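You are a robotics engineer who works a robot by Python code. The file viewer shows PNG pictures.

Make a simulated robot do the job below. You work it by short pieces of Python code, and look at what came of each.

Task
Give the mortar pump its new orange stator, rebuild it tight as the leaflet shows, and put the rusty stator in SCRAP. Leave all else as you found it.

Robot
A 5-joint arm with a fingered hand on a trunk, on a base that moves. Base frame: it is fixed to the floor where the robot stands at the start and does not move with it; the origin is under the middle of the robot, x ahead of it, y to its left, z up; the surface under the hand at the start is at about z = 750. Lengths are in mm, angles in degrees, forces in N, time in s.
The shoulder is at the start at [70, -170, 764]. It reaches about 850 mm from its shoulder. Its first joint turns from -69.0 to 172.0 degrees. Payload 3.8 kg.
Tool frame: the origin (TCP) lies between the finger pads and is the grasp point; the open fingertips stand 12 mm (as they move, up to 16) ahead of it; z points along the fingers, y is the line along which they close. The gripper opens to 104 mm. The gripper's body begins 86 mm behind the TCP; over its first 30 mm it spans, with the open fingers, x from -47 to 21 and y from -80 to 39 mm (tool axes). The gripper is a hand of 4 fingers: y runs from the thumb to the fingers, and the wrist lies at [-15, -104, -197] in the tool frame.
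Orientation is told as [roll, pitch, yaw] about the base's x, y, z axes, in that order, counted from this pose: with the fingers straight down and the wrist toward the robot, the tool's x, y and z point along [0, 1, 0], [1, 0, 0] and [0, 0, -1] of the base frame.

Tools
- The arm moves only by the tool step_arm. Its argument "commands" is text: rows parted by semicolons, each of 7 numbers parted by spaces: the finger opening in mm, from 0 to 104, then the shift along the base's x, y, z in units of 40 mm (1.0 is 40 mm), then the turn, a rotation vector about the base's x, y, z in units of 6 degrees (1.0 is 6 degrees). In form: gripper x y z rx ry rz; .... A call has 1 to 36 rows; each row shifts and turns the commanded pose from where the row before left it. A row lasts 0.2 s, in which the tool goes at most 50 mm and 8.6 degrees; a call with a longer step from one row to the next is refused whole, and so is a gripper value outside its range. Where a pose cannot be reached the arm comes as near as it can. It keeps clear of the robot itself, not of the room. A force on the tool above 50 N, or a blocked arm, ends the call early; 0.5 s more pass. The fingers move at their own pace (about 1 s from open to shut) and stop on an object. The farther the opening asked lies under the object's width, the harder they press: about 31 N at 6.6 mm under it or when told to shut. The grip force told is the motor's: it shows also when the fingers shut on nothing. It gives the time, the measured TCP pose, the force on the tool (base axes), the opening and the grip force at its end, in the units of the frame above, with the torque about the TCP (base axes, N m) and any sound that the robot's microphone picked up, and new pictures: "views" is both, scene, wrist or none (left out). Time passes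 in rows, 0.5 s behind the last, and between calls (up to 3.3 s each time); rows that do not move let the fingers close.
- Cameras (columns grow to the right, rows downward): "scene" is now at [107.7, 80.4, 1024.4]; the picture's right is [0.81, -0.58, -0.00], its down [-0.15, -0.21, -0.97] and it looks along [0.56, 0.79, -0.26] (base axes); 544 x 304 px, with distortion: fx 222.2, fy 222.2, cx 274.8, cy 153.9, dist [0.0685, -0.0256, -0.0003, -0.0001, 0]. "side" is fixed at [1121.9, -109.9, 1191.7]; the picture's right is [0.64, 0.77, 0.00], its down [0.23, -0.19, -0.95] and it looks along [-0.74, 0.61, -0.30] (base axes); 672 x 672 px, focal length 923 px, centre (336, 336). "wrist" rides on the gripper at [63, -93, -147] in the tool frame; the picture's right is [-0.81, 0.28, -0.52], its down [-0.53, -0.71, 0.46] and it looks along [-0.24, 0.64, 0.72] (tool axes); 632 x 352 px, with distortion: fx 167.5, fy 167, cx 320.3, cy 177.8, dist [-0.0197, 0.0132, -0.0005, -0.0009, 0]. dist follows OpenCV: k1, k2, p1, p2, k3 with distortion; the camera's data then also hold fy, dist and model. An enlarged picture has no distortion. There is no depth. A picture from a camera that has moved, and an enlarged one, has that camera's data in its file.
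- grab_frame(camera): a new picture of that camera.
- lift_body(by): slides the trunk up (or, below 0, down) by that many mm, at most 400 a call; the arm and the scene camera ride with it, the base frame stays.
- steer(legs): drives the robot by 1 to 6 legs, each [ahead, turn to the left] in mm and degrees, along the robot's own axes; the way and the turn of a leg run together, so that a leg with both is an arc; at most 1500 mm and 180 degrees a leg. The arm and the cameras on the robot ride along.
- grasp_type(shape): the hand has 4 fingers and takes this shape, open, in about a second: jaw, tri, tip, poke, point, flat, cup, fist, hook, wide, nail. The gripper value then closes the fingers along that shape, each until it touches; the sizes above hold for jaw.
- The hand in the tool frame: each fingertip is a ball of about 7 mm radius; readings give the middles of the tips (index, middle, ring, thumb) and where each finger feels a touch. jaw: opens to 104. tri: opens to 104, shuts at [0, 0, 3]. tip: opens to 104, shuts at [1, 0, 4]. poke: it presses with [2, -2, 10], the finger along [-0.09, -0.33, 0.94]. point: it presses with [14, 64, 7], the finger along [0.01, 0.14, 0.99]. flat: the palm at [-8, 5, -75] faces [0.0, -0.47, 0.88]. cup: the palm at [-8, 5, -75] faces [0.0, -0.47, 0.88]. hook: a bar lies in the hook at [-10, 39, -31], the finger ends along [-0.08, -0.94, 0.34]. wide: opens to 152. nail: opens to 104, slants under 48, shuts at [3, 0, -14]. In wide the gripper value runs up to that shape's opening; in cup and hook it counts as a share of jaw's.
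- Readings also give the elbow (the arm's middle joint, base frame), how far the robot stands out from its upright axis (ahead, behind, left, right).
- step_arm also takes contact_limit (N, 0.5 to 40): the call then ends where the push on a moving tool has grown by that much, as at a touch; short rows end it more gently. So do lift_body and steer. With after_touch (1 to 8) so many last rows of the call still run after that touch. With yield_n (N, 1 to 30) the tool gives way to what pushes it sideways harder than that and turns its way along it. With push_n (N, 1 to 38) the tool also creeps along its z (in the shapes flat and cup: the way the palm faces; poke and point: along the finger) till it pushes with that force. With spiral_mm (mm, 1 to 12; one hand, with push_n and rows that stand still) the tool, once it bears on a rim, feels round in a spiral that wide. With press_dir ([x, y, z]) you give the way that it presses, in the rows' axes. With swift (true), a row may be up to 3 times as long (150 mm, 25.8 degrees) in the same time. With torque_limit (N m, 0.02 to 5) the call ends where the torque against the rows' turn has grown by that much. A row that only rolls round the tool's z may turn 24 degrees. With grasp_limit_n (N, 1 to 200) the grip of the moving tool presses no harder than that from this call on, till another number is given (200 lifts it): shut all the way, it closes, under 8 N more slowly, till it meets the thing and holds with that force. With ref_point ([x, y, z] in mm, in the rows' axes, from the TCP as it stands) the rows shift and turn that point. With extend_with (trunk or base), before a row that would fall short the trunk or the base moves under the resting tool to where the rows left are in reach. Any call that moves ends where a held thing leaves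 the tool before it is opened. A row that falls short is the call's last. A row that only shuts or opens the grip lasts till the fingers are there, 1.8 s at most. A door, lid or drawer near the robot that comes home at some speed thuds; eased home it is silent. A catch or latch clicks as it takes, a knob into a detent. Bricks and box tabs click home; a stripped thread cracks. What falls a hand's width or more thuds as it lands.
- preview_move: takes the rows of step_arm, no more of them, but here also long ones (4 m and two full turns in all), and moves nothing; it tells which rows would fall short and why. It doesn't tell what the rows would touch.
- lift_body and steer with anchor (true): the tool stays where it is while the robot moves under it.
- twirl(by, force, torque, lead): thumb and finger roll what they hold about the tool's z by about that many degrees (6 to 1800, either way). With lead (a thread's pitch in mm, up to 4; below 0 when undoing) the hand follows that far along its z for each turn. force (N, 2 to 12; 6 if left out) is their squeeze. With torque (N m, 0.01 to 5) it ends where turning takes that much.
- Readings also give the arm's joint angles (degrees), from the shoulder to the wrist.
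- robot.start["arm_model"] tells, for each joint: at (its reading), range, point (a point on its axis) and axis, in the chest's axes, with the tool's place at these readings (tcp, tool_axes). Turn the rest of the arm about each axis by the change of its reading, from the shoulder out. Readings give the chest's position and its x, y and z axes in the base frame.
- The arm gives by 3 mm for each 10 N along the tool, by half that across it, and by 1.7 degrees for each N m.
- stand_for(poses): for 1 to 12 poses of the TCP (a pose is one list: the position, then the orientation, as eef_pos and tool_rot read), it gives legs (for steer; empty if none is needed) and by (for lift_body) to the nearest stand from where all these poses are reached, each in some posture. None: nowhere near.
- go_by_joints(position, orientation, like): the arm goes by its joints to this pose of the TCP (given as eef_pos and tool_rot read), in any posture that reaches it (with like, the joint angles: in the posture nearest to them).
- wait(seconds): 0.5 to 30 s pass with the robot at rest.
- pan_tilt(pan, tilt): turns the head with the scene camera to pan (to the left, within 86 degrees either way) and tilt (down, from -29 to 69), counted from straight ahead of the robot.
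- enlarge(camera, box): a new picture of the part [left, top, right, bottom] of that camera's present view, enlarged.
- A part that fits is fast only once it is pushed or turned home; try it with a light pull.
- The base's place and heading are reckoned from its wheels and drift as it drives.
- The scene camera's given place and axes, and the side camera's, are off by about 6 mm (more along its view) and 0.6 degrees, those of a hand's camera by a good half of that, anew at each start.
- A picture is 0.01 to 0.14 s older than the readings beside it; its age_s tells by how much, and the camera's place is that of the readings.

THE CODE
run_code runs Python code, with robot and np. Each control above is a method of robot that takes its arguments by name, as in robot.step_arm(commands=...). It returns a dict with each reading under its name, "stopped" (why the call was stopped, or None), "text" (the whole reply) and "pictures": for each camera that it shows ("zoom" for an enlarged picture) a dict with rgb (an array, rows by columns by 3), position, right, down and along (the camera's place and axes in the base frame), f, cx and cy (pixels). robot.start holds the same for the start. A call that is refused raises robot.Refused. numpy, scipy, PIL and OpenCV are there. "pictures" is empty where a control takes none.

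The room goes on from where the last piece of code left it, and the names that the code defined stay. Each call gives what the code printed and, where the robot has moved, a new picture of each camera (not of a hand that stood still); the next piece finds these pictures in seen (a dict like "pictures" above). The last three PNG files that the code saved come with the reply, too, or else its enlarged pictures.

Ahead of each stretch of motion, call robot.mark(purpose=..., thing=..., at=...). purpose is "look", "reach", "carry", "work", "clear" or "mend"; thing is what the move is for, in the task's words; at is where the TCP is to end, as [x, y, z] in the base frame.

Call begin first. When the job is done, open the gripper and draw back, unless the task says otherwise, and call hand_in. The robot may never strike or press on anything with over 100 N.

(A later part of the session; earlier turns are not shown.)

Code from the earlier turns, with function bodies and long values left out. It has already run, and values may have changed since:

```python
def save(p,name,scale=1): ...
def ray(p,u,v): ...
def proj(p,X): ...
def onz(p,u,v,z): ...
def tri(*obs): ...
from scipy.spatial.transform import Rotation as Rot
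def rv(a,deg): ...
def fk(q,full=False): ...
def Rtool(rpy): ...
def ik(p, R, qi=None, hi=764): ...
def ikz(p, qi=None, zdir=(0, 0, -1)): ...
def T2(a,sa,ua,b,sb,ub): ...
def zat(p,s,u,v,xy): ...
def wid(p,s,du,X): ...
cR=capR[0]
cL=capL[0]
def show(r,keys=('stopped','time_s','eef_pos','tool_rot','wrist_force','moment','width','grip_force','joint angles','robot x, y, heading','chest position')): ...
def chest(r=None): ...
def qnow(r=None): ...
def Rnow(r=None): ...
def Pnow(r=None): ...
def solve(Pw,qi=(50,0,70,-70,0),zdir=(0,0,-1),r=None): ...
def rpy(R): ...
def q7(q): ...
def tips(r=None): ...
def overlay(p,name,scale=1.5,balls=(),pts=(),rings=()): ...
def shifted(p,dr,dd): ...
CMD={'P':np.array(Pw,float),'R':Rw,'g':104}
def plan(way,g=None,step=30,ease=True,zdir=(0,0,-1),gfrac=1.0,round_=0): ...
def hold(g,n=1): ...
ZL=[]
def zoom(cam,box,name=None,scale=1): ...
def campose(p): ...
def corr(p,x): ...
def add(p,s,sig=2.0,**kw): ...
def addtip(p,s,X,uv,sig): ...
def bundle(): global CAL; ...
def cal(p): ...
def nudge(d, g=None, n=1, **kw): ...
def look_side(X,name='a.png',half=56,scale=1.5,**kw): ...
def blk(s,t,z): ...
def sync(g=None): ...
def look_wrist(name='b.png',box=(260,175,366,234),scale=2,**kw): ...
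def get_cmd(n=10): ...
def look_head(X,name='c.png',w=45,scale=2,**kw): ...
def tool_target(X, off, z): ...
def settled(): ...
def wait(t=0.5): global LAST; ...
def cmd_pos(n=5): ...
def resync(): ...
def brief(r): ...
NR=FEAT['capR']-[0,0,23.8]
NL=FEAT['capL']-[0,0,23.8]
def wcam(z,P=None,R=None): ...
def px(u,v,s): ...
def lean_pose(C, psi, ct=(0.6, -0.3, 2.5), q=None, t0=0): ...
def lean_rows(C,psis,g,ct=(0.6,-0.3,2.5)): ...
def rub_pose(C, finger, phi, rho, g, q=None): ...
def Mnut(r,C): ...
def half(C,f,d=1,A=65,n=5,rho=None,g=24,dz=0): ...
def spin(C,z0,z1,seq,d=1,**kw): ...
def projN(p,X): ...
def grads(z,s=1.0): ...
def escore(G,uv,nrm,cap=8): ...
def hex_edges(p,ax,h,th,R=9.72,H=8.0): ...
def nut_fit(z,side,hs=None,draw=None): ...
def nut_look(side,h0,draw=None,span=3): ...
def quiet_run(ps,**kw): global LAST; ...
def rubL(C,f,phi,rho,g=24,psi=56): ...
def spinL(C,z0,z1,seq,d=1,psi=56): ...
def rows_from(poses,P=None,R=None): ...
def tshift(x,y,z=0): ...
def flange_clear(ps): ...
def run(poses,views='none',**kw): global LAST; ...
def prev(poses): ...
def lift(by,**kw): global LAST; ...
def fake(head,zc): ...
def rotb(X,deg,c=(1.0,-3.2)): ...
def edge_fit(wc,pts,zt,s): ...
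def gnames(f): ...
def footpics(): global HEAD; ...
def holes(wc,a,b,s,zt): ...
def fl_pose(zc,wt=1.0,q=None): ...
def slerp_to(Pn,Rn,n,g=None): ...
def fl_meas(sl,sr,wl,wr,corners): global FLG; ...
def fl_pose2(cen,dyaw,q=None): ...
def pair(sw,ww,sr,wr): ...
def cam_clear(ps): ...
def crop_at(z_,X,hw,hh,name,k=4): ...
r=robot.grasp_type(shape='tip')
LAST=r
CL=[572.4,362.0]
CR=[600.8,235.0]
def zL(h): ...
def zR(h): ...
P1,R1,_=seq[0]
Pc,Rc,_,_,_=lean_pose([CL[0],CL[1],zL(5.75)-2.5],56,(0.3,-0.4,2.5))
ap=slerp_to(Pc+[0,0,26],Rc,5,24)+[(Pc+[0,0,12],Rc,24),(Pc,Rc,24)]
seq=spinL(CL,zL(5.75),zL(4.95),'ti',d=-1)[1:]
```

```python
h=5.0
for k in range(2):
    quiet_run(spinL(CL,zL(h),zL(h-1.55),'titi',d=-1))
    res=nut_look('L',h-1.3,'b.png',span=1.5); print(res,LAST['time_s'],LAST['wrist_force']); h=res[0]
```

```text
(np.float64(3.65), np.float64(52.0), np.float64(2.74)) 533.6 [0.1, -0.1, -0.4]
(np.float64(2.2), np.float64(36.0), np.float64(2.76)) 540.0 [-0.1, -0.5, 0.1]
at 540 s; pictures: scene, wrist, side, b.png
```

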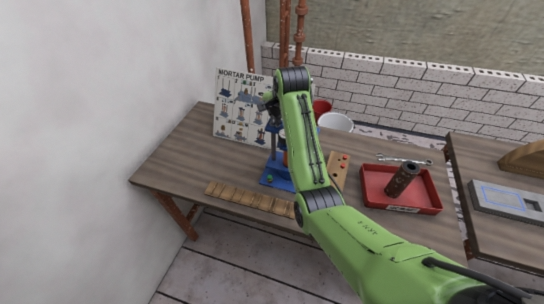

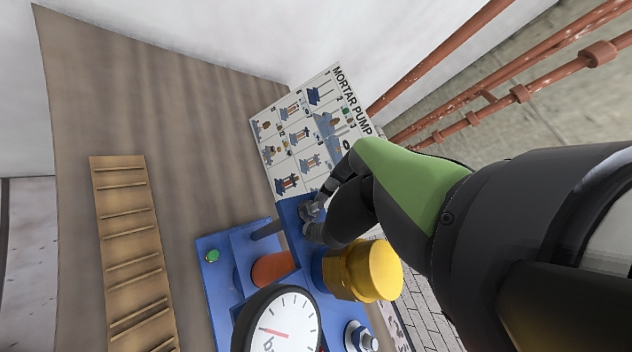

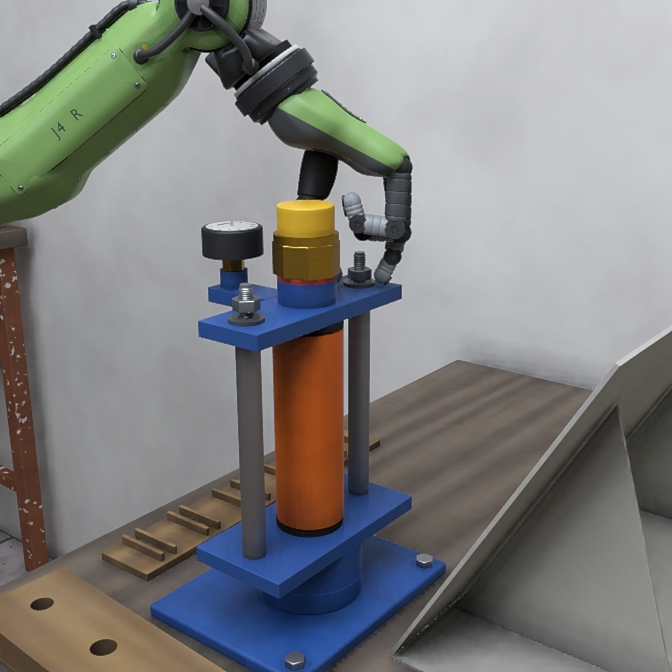

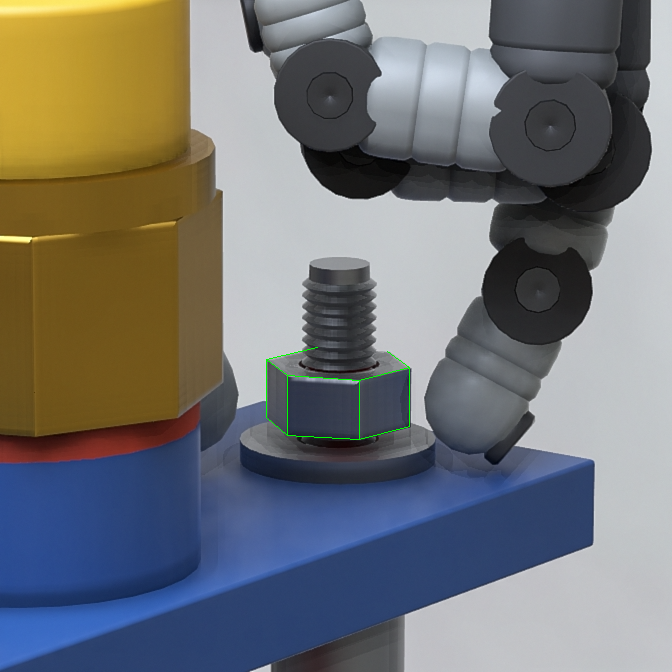

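```python
quiet_run(spinL(CL,zL(h),zL(h-1.55),'titi',d=-1))
res=nut_look('L',h-1.3,'b.png',span=1.5); print(res,LAST['time_s'],LAST['wrist_force']); h=res[0]
```

```text
(np.float64(0.65), np.float64(41.5), np.float64(2.57)) 546.5 [-0.4, 0.4, -1.3]
at 546 s; pictures: scene, wrist, side, b.png
```

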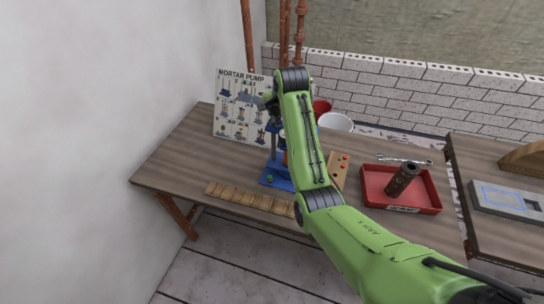

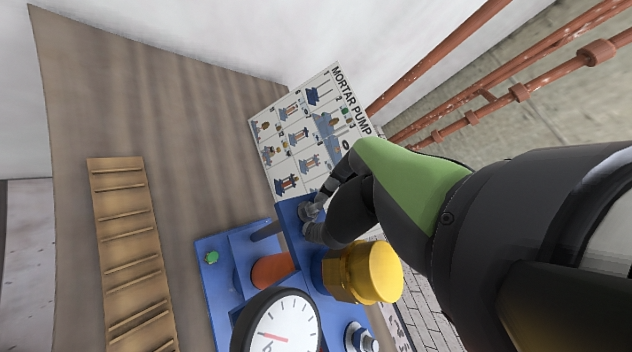

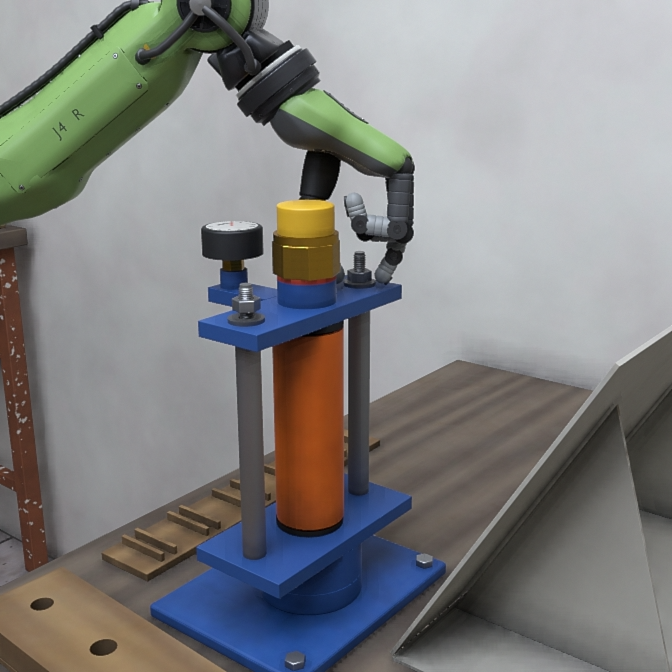

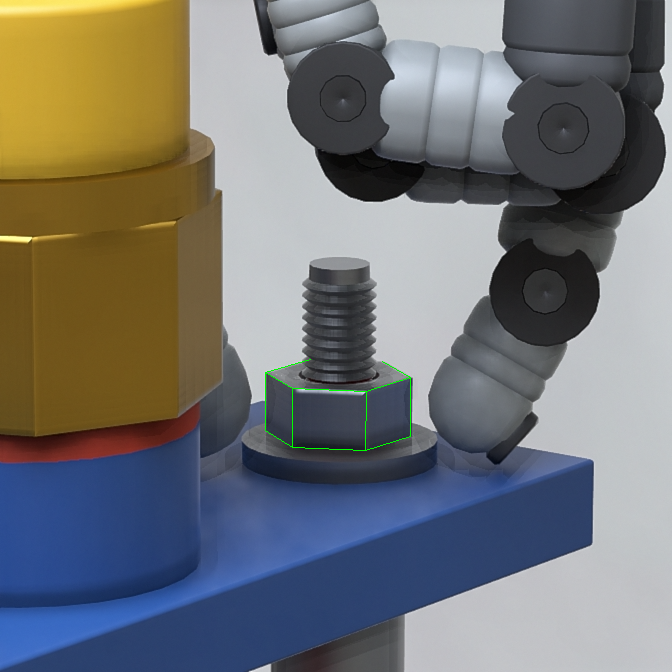

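```python
quiet_run(spinL(CL,1018.3,1018.3,'ti',d=-1))
res=nut_look('L',0.3,'b.png',span=1.0); print(res,LAST['time_s'],LAST['wrist_force']); h=res[0]
```

```text
(np.float64(-0.05), np.float64(58.5), np.float64(2.71)) 550.0 [-0.2, 0.8, -0.4]
at 550 s; pictures: scene, wrist, side, b.png
```

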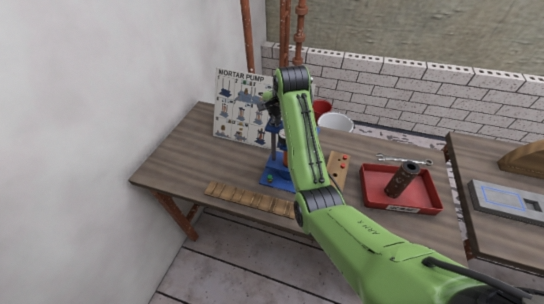

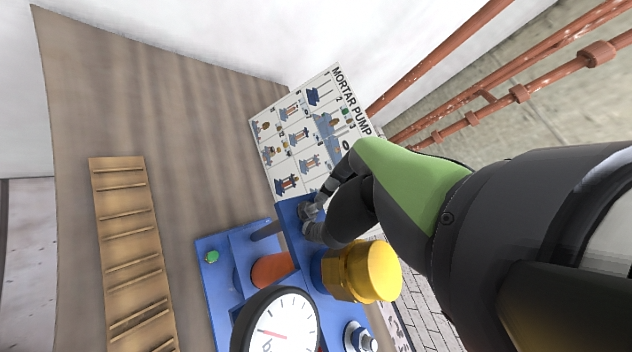

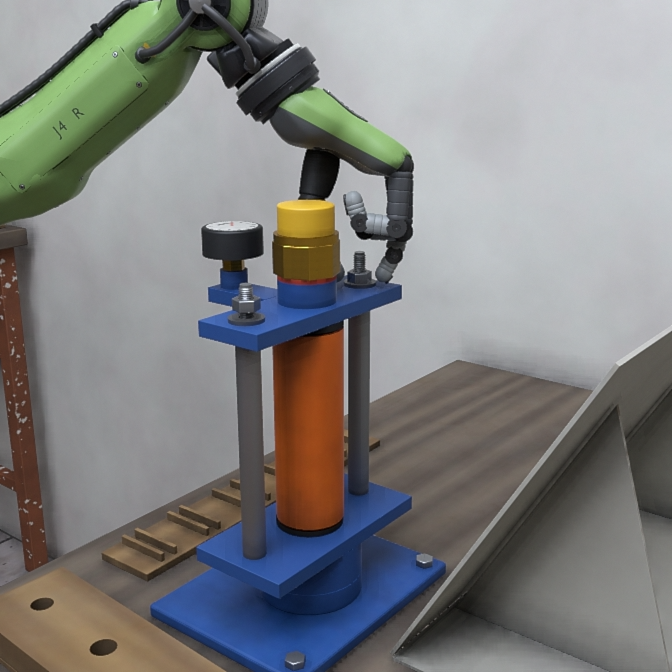

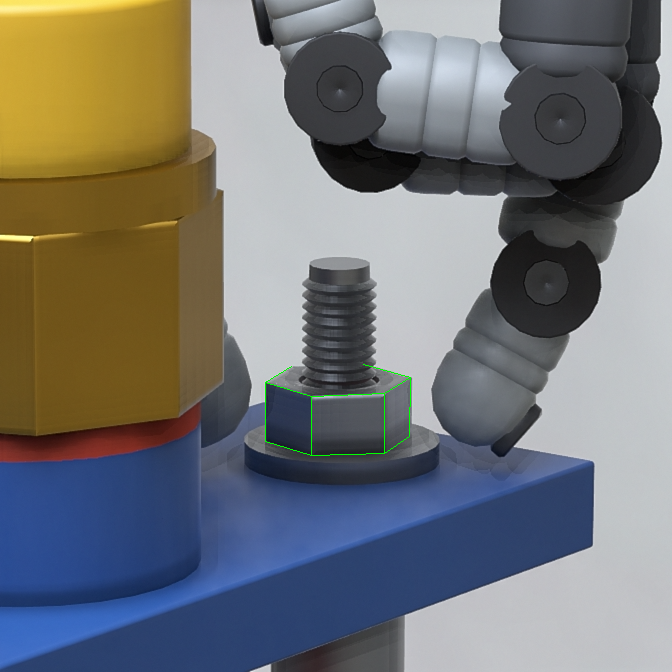

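```python
ps=plan([[574,360,1092],[588,298,1100],[CR[0],CR[1],1092],[CR[0],CR[1],zR(6.1)]],g=24,step=38,round_=28)
# keep the lean while the fingers are still beside the nut
w=Rot.from_matrix(CMD['R']@ps[0][1].T).as_rotvec()
ps=[(P_,Rot.from_rotvec(w*max(0,1-(i+1)/4)).as_matrix()@R_,g_) for i,(P_,R_,g_) in enumerate(ps)]
for p in ps: print(p[0],end=' ')
if prev(ps):
    robot.mark(purpose='reach',thing='nut',at=[CR[0],CR[1],1022])
    run(ps)
    print(nut_look('R',6.1,'c.png',span=1.0))
    robot.mark(purpose='work',thing='nut',at=[CR[0],CR[1],1018.3])
    quiet_run(spin(CR,zR(6.1),zR(5.2),'ti',d=-1))
    res=nut_look('R',5.3,'b.png',span=1.3); print(res,LAST['time_s'],LAST['wrist_force']); h=res[0]
```

```text
[ 575.8  357.2 1028.7] [ 575.4  357.9 1044.8] [ 574.8  358.5 1070.1] [ 578.9  338.2 1094.3] [ 587.6  299.2 1098.2] [ 595.7  259.9 1095. ] [ 600.6  236.1 1073.8] [ 600.8  235.  1048.5] [ 600.8  235.  1032.4] [ 600.8  235.  1022. ] every row is in reach
t 552.3 stop:  | P [600.6, 235.7, 1021.1] cmd [ 600.8  235.  1022. ] rot [0.2, 0.0, 26.3] F [-0.6, -0.7, -0.3] M [0.02, 0.01, -0.02] w 24.0 gf 0.1 tips [-0.1, 19.5, 4.0] [1.0, -19.7, 3.3] {}
(np.float64(6.05), np.float64(58.0), np.float64(2.81))
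(np.float64(5.3), np.float64(19.5), np.float64(1.84)) 556.0 [0.9, -0.9, -0.1]
at 556 s; pictures: scene, wrist, side, c.png, b.png
```

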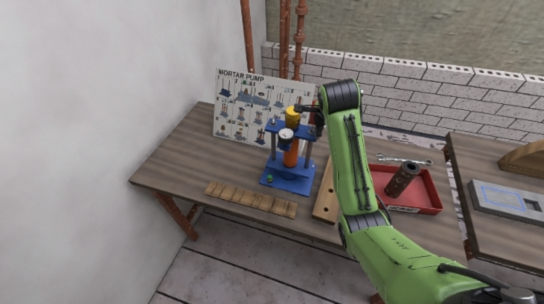

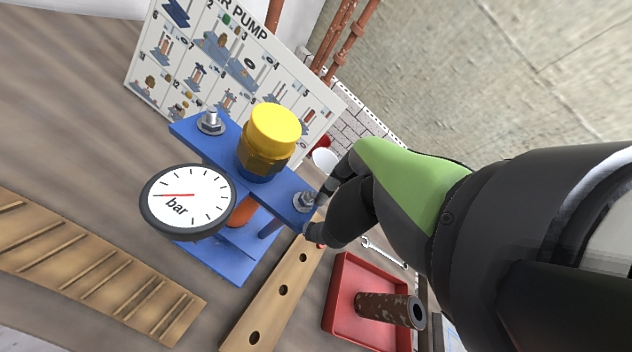

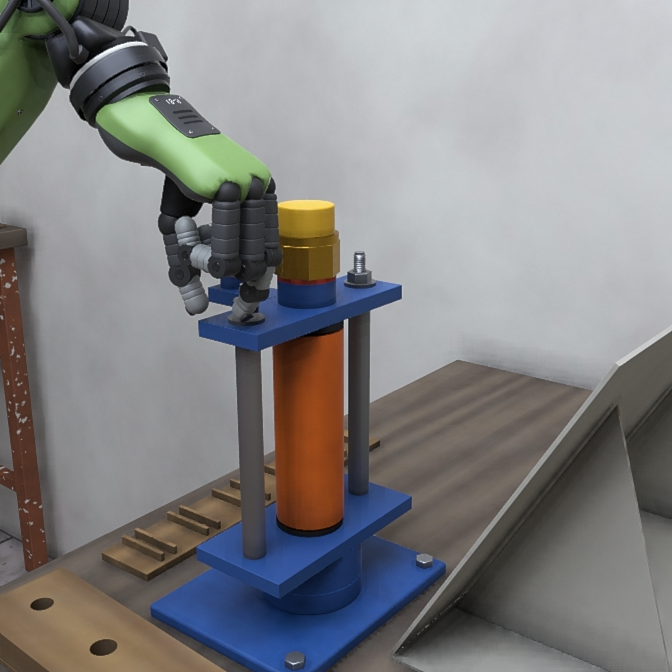

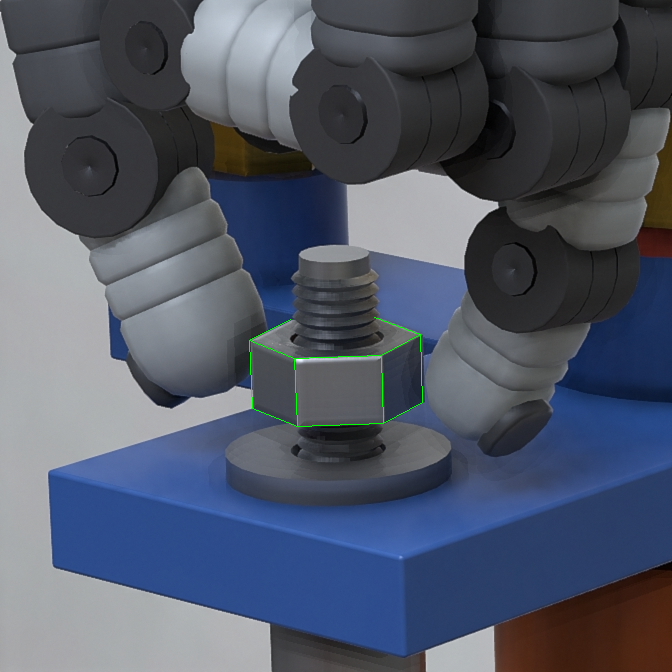

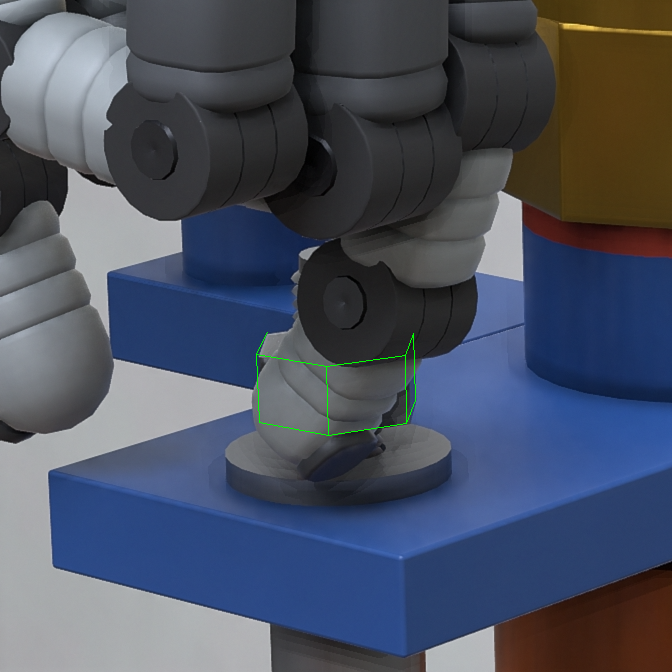

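```python
quiet_run(spin(CR,zR(h),zR(h-1.3),'tit',d=-1))
res=nut_look('R',h-1.2,'b.png',span=1.3); print(res,LAST['time_s'],LAST['wrist_force']); h=res[0]
if h<4.6 and res[2]>2.2:
    quiet_run(spin(CR,zR(h),zR(h-1.7),'itit',d=-1))
    res=nut_look('R',h-1.6,'c.png',span=1.3); print(res,LAST['time_s'],LAST['wrist_force']); h=res[0]
```

```text
(np.float64(3.9), np.float64(25.5), np.float64(2.64)) 561.3 [0.0, 0.4, 0.8]
(np.float64(2.3), np.float64(33.5), np.float64(2.39)) 568.1 [-0.1, -0.4, -0.8]
at 568 s; pictures: scene, wrist, side, b.png, c.png
```

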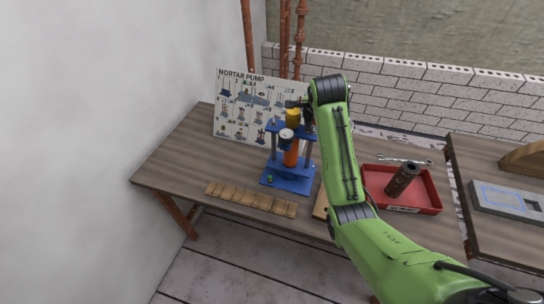

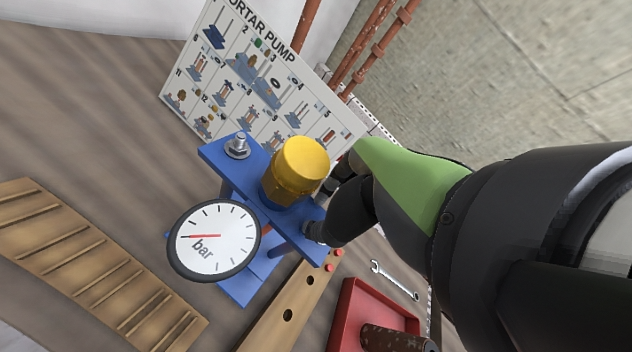

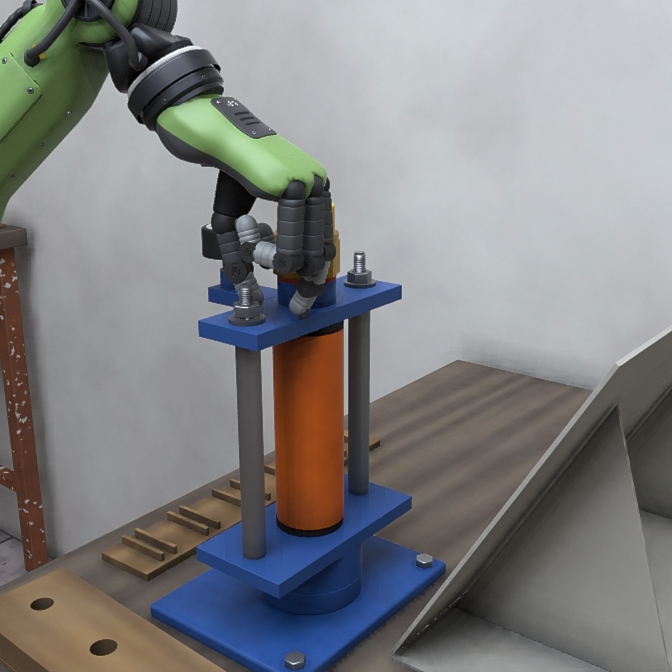

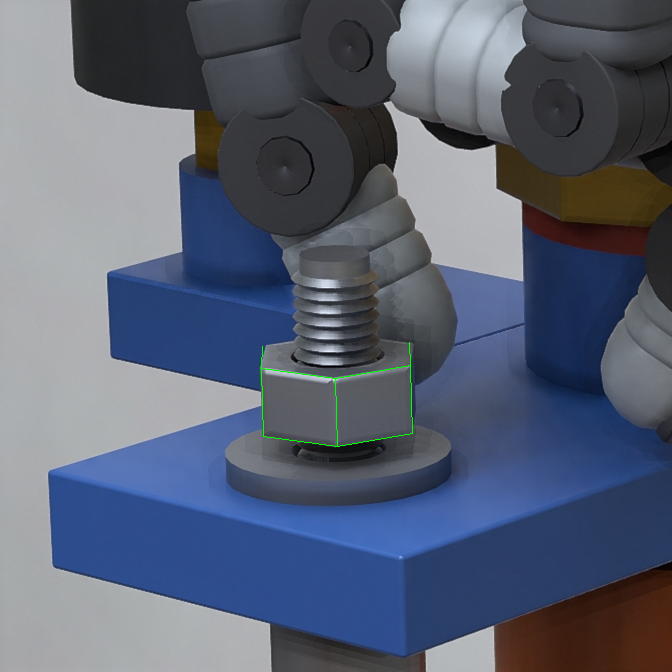

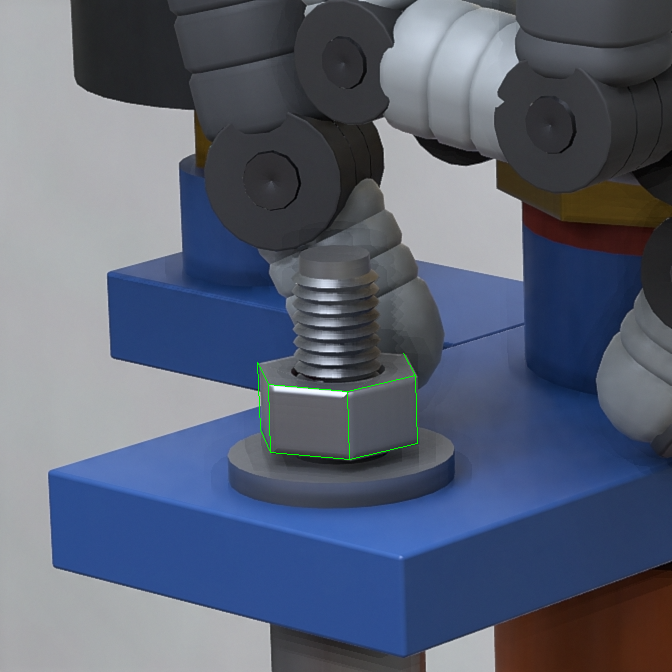

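```python
z1=look_side([600.6,235.5,1008],None,half=56)
X_=[600.6,235.5,1012]
i0=crop_at(ZL[69],X_,140,110,None,4); i1=crop_at(z1,X_,140,110,None,4)
i0.save('a.png'); i1.save('b.png')
zw=look_wrist('c.png',[280,195,340,245],1.5)
```

```text
at 568 s; pictures: a.png, b.png, c.png
```

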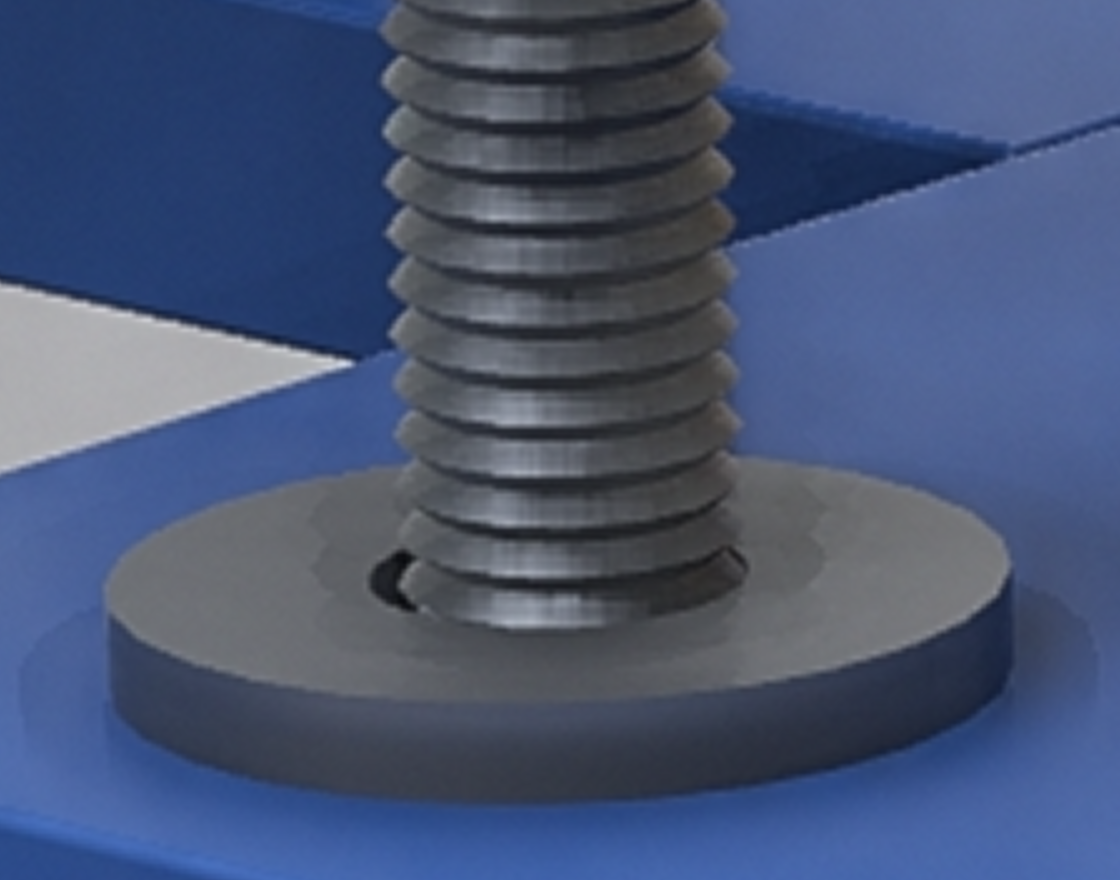

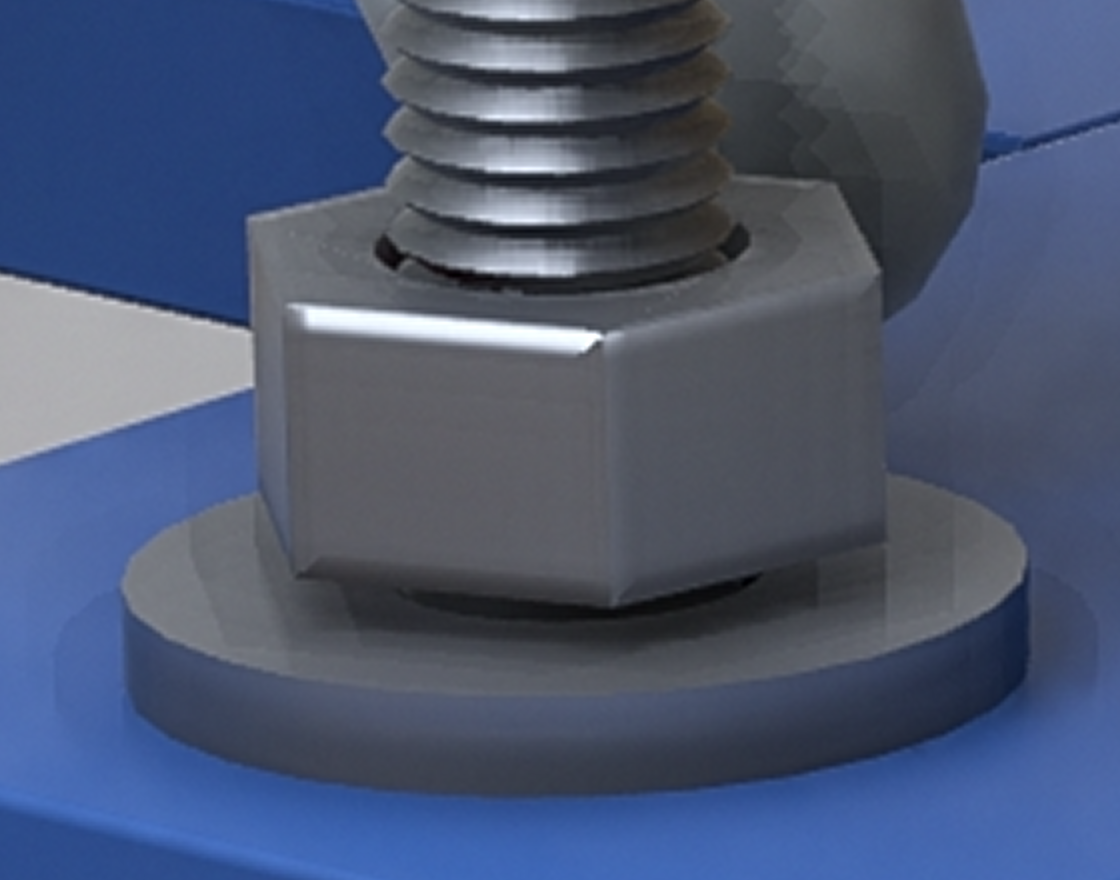

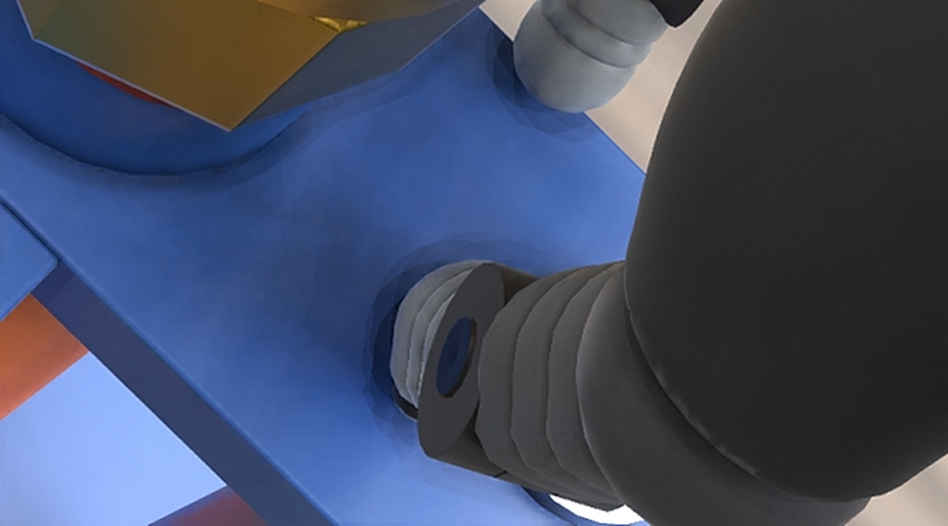

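```python
quiet_run(spin(CR,zR(h),zR(h-1.7),'itit',d=-1))
res=nut_look('R',h-1.5,'b.png',span=1.3); print(res,LAST['time_s'],LAST['wrist_force']); h=res[0]
```

```text
(np.float64(0.65), np.float64(22.5), np.float64(2.59)) 575.0 [0.2, 0.1, 0.0]
at 575 s; pictures: scene, wrist, side, b.png
```

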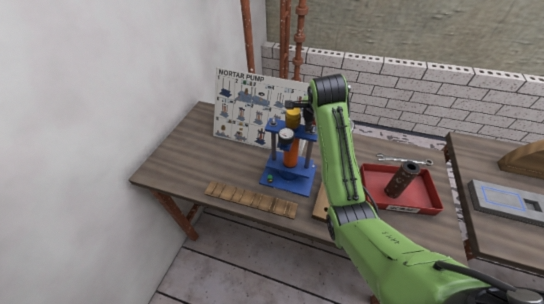

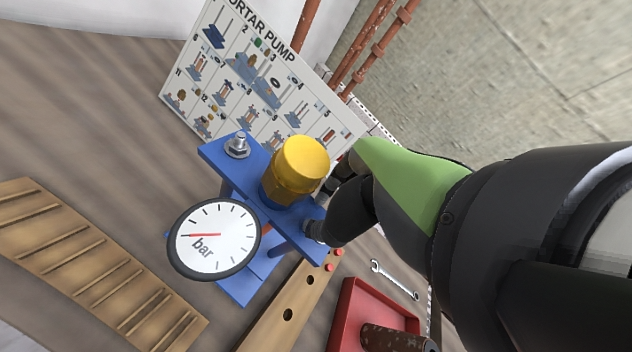

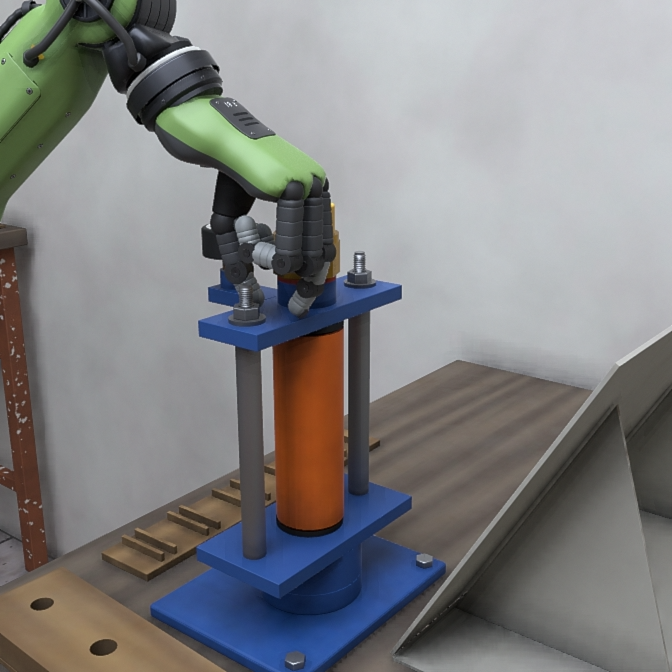

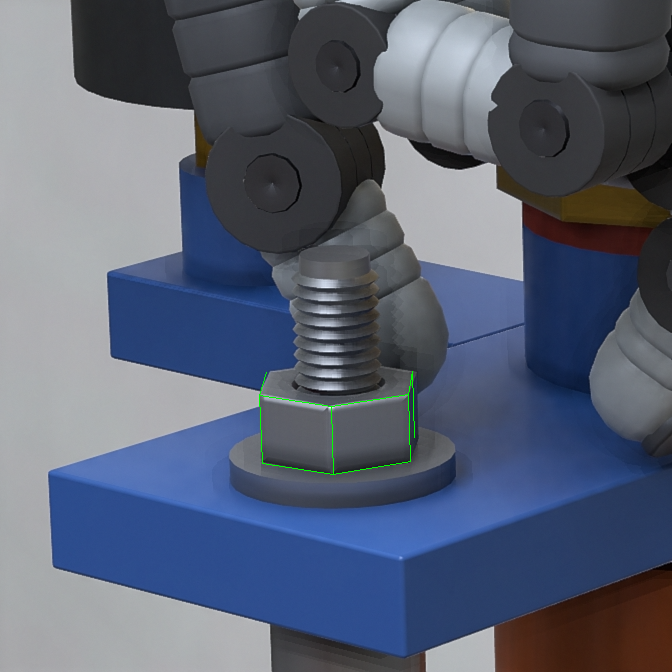

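```python
quiet_run(spin(CR,1018.3,1018.3,'it',d=-1))
res=nut_look('R',0.3,'b.png',span=1.0); print(res,LAST['time_s'],LAST['wrist_force']); h=res[0]
print(nut_look('L',0,'c.png',span=1.0))
for psi in (50,45,40,26,10,0,-5):
    P_,R_,t_,q_,e_=lean_pose([CR[0],CR[1],1014.5],psi); print(psi,round(t_,1),P_,q_,round(e_,2))
for psi in (90,85,70,56,47,40,30):
    P_,R_,t_,q_,e_=lean_pose([CL[0],CL[1],1014.5],psi); print(psi,round(t_,1),P_,q_,round(e_,2))
```

```text
(np.float64(0.3), np.float64(45.5), np.float64(2.56)) 578.6 [0.7, -0.6, 0.6]
(np.float64(-0.05), np.float64(58.5), np.float64(2.77))
50 -15.6 [ 600.9  235.3 1017.1] [ 31.6   8.1 104.1 -96.7 -14.1] 0.0
45 -12.2 [ 601.1  235.2 1017.1] [ 32.2   8.4 103.3 -97.7  -8.2] 0.0
40 -8.8 [ 601.2  235.  1017.1] [ 32.6   8.8 102.9 -98.5  -2.3] 0.0
26 0.2 [ 601.3  234.6 1017. ] [ 32.4  10.  103.  -99.6  14.3] 0.0
10 11.4 [ 601.3  234.  1016.8] [ 29.9  11.3 105.7 -98.7  34.4] 0.0
0 20.4 [ 601.1  233.6 1016.6] [ 26.5  12.2 108.9 -95.7  48.3] 0.0
-5 26.2 [ 601.   233.3 1016.5] [ 23.9  12.8 111.1 -92.5  56.2] 0.0
90 -36.6 [ 571.4  362.3 1016.9] [ 32.3  -7.   96.1 -78.8 -58.7] 0.0
85 -29.9 [ 571.7  362.4 1017. ] [ 35.4  -6.3  93.1 -82.7 -50.8] 0.0
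70 -15.6 [ 572.4  362.3 1017.1] [ 40.4  -4.8  87.2 -88.1 -30.5] 0.0
56 -5.4 [ 572.9  362.  1017. ] [ 41.9  -3.6  85.1 -89.8 -13.4] 0.0
47 0.6 [ 573.1  361.8 1017. ] [ 41.8  -2.9  85.2 -90.1  -2.7] 0.0
40 5.2 [ 573.2  361.6 1016.9] [ 41.1  -2.4  86.1 -90.    5.7] 0.0
30 12.3 [ 573.2  361.2 1016.8] [ 39.3  -1.8  88.4 -89.1  17.7] 0.0
at 579 s; pictures: scene, wrist, side, b.png, c.png
```

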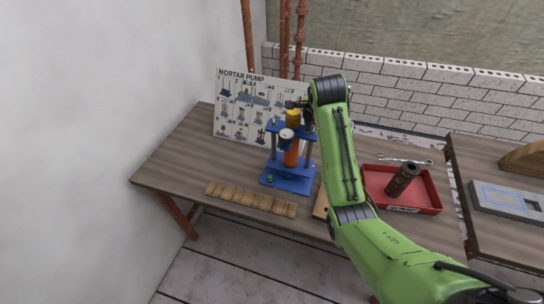

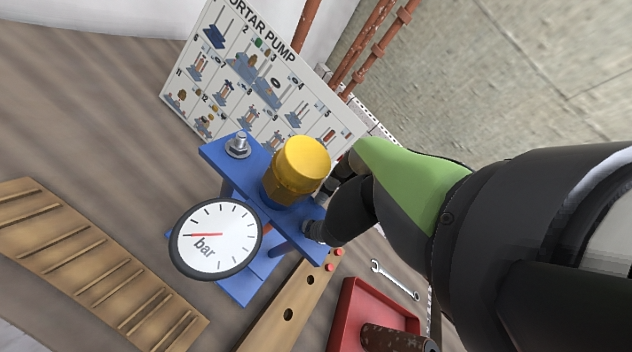

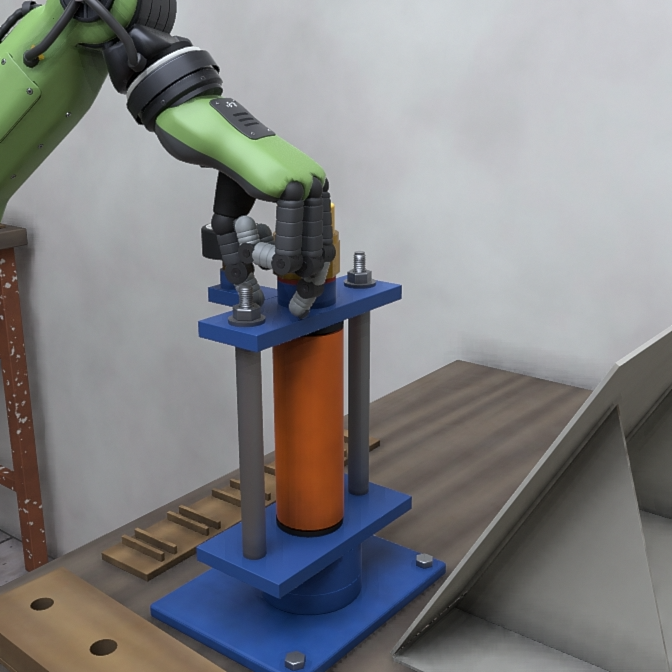

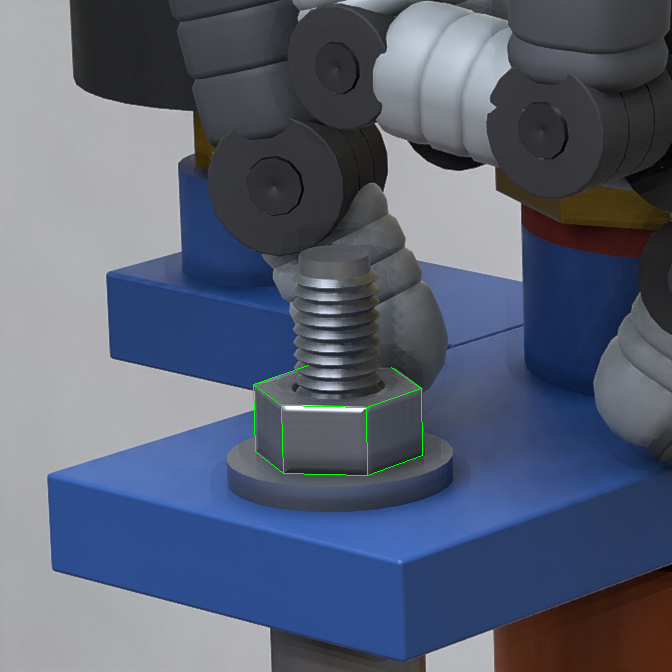

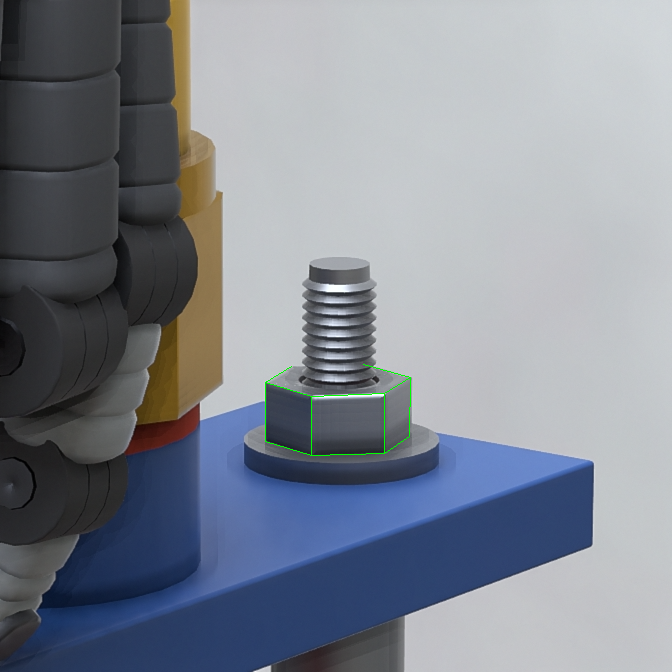

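```python
def pinch_turn(side,C,psi0,psi1,grip=12,n=9,first=True):
    C=np.array(C,float)
    # to the start, fingers open
    if first:
        cur=rpy(CMD['R'])[2]; k=max(2,int(abs(psi0-cur)/7)+1)
        run(lean_rows(C,np.linspace(cur,psi0,k+1),24))
    run(hold(0,1),grasp_limit_n=grip)
    if LAST['grip_force']<0.8*grip: run(hold(0,2))
    print('pinched',LAST['fingertips'][0],LAST['fingertips'][3],LAST.get('touch'))
    m0=Mnut(LAST,C)
    psis=np.linspace(psi0,psi1,n+1)[1:]
    for part in np.array_split(psis,3):
        r=run(lean_rows(C,part,0))
        print('   psi',round(part[-1],1),'Mz',round(Mnut(r,C),3),nut_look(side,0.1 if side=='R' else -0.2,'b.png',span=0.8))
        if r['stopped']: break
pinch_turn('R',[CR[0],CR[1],1015.0],45,2)
```

```text
t 579.9 stop:  | P [600.1, 237.1, 1016.5] cmd [ 601.1  235.2 1017.6] rot [-12.0, -0.1, 45.4] F [0.5, -0.4, 1.0] M [0.03, -0.01, -0.02] w 24.8 gf 0.2 tips [0.3, 19.0, 4.6] [0.7, -19.3, 2.4] {'touch': [[4.0, 20.9, 12.8], None, None, None]}
t 580.8 stop:  | P [599.8, 237.6, 1016.3] cmd [ 601.1  235.2 1017.6] rot [-12.0, 0.0, 45.3] F [-1.3, 1.4, 0.2] M [-0.03, 0.0, -0.01] w 17.7 gf 6.1 tips [0.2, 12.8, 2.0] [0.5, -14.9, 2.6] {'mean force': [0.02, 0.51, 0.79], 'touch': [[-0.8, 9.3, 4.1], None, None, [-0.6, -9.4, 3.0]]}
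t 581.7 stop:  | P [599.9, 237.5, 1016.6] cmd [ 601.1  235.2 1017.6] rot [-12.0, 0.0, 45.3] F [-1.4, 2.0, 0.5] M [0.03, 0.01, -0.02] w 16.4 gf 5.5 tips [1.3, 13.0, 3.5] [0.5, -14.9, 2.6] {'mean force': [-0.57, 1.89, 0.15], 'touch': [[-1.4, 10.2, 4.7], None, None, [-2.3, -9.6, 3.2]]}
pinched [1.3, 13.0, 3.5] [0.5, -14.9, 2.6] [[-1.4, 10.2, 4.7], None, None, [-2.3, -9.6, 3.2]]
t 582.7 stop:  | P [599.5, 238.0, 1017.8] cmd [ 601.3  234.7 1017.5] rot [-2.7, -0.2, 31.2] F [-1.0, 3.9, 1.7] M [0.01, 0.0, 0.04] w 15.1 gf 12.1 tips [1.4, 12.1, 4.4] [-1.2, -14.2, 1.6] {'touch': [[-0.7, 9.0, 4.1], None, None, [-2.0, -8.9, 1.4]]}
   psi 30.7 Mz 0.042 (np.float64(0.2), np.float64(40.0), np.float64(2.22))
t 583.7 stop:  | P [599.5, 237.6, 1017.2] cmd [ 601.3  234.2 1017.4] rot [6.9, -0.1, 16.6] F [0.3, 6.1, 0.9] M [0.02, -0.04, 0.07] w 16.3 gf 12.3 tips [2.4, 12.7, 2.7] [1.3, -13.5, 2.3] {'touch': [[-0.9, 10.5, 3.9], None, None, [-1.5, -8.2, 2.1]]}
   psi 16.3 Mz 0.074 (np.float64(0.25), np.float64(27.0), np.float64(2.37))
t 584.7 stop:  | P [599.8, 237.6, 1017.1] cmd [ 601.1  233.7 1017.2] rot [18.4, 0.0, 2.6] F [1.3, 6.7, -0.8] M [0.0, -0.06, 0.08] w 16.3 gf 12.2 tips [1.5, 13.6, 3.3] [1.3, -13.5, 2.3] {'touch': [[-0.4, 9.6, 4.0], None, None, [-0.7, -7.9, 0.9]]}
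   psi 2.0 Mz 0.084 (np.float64(0.15), np.float64(16.0), np.float64(2.12))
at 585 s; pictures: scene, wrist, side, b.png
```

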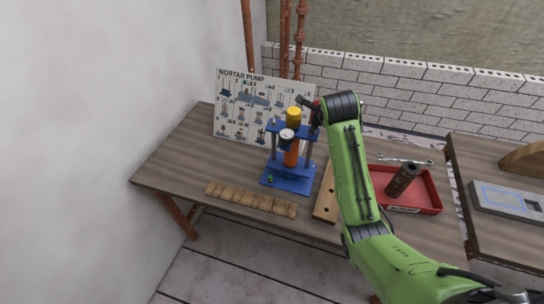

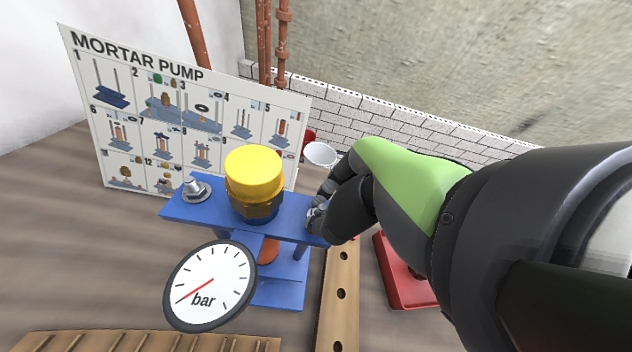

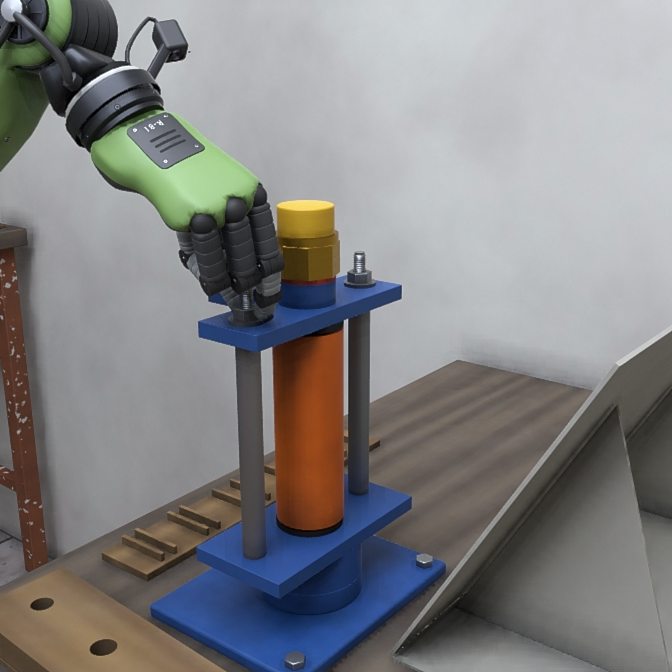

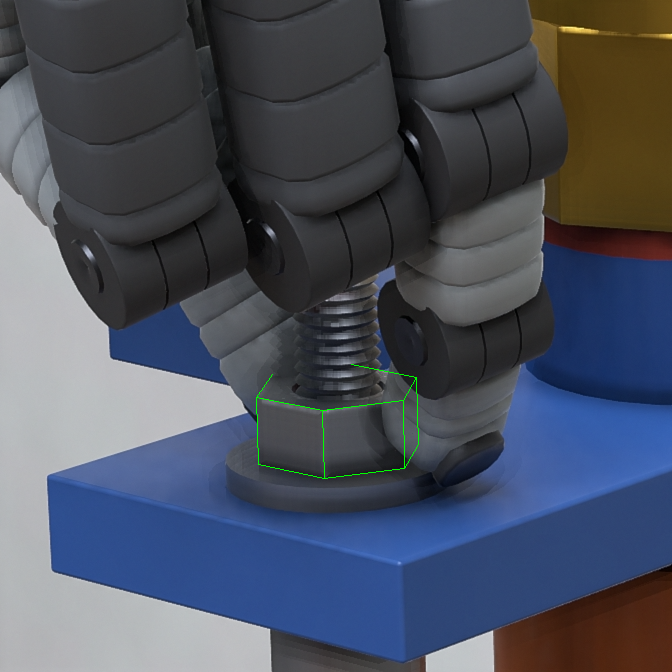

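```python
robot.mark(purpose='work',thing='right nut',at=[600.5,236,1017])
run(hold(24,1))
print(nut_look('R',0.1,'b.png',span=0.8))
pinch_turn('R',[600.3,236.0,1015],45,2)
```

```text
t 586.0 stop:  | P [600.3, 235.7, 1016.5] cmd [ 601.1  233.7 1017.2] rot [18.5, 0.0, 2.5] F [-0.3, -0.4, -0.7] M [0.01, -0.01, -0.02] w 21.0 gf 0.0 tips [1.3, 17.3, 3.5] [1.2, -17.4, 1.2] {'mean force': [0.35, 2.44, -0.31]}
(np.float64(0.15), np.float64(13.5), np.float64(2.09))
t 588.1 stop:  | P [599.5, 237.2, 1016.4] cmd [ 600.6  236.2 1017.6] rot [-12.0, 0.1, 45.3] F [0.9, 0.3, -0.3] M [0.01, 0.03, -0.02] w 25.0 gf 0.1 tips [1.4, 17.6, 3.3] [1.6, -18.2, 2.7] {}
t 589.2 stop:  | P [598.4, 236.2, 1017.1] cmd [ 600.6  236.2 1017.6] rot [-11.9, -0.1, 45.2] F [1.9, 2.0, 1.5] M [0.04, 0.0, -0.01] w 9.2 gf 11.9 tips [-0.8, 12.2, 3.8] [-0.4, -13.7, 2.7] {'mean force': [0.51, 0.56, 1.56], 'touch': [[1.1, 8.9, 6.5], None, None, [-0.7, -8.7, 2.1]]}
pinched [-0.8, 12.2, 3.8] [-0.4, -13.7, 2.7] [[1.1, 8.9, 6.5], None, None, [-0.7, -8.7, 2.1]]
t 590.2 stop:  | P [599.0, 238.0, 1017.6] cmd [ 600.8  235.7 1017.5] rot [-2.5, -0.4, 31.0] F [-0.1, 1.8, 2.5] M [0.04, -0.04, 0.08] w 8.6 gf 12.1 tips [0.7, 13.0, 3.9] [-2.5, -13.4, 2.8] {'touch': [[0.2, 8.4, 4.8], None, None, [-1.4, -8.7, 2.5]]}
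   psi 30.7 Mz 0.081 (np.float64(0.15), np.float64(15.0), np.float64(2.32))
t 591.2 stop:  | P [599.4, 236.0, 1017.5] cmd [ 600.8  235.2 1017.4] rot [7.0, -0.1, 16.8] F [3.1, 2.6, 1.7] M [0.02, -0.12, 0.1] w 8.8 gf 11.9 tips [0.0, 11.7, 4.7] [-2.5, -13.4, 2.8] {'touch': [[-0.9, 10.1, 6.0], None, None, [-0.2, -9.0, 3.2]]}
   psi 16.3 Mz 0.104 (np.float64(0.15), np.float64(1.5), np.float64(2.26))
t 592.2 stop:  | P [600.2, 235.8, 1016.5] cmd [ 600.6  234.6 1017.2] rot [18.7, 0.1, 2.3] F [2.1, 4.4, 1.4] M [0.06, -0.07, 0.12] w 8.4 gf 11.8 tips [2.2, 13.5, 4.6] [1.4, -14.5, 2.9] {'touch': [[-0.2, 10.6, 6.6], None, None, [0.2, -7.9, 3.0]]}
   psi 2.0 Mz 0.124 (np.float64(0.05), np.float64(50.0), np.float64(2.05))
at 592 s; pictures: scene, wrist, side, b.png
```

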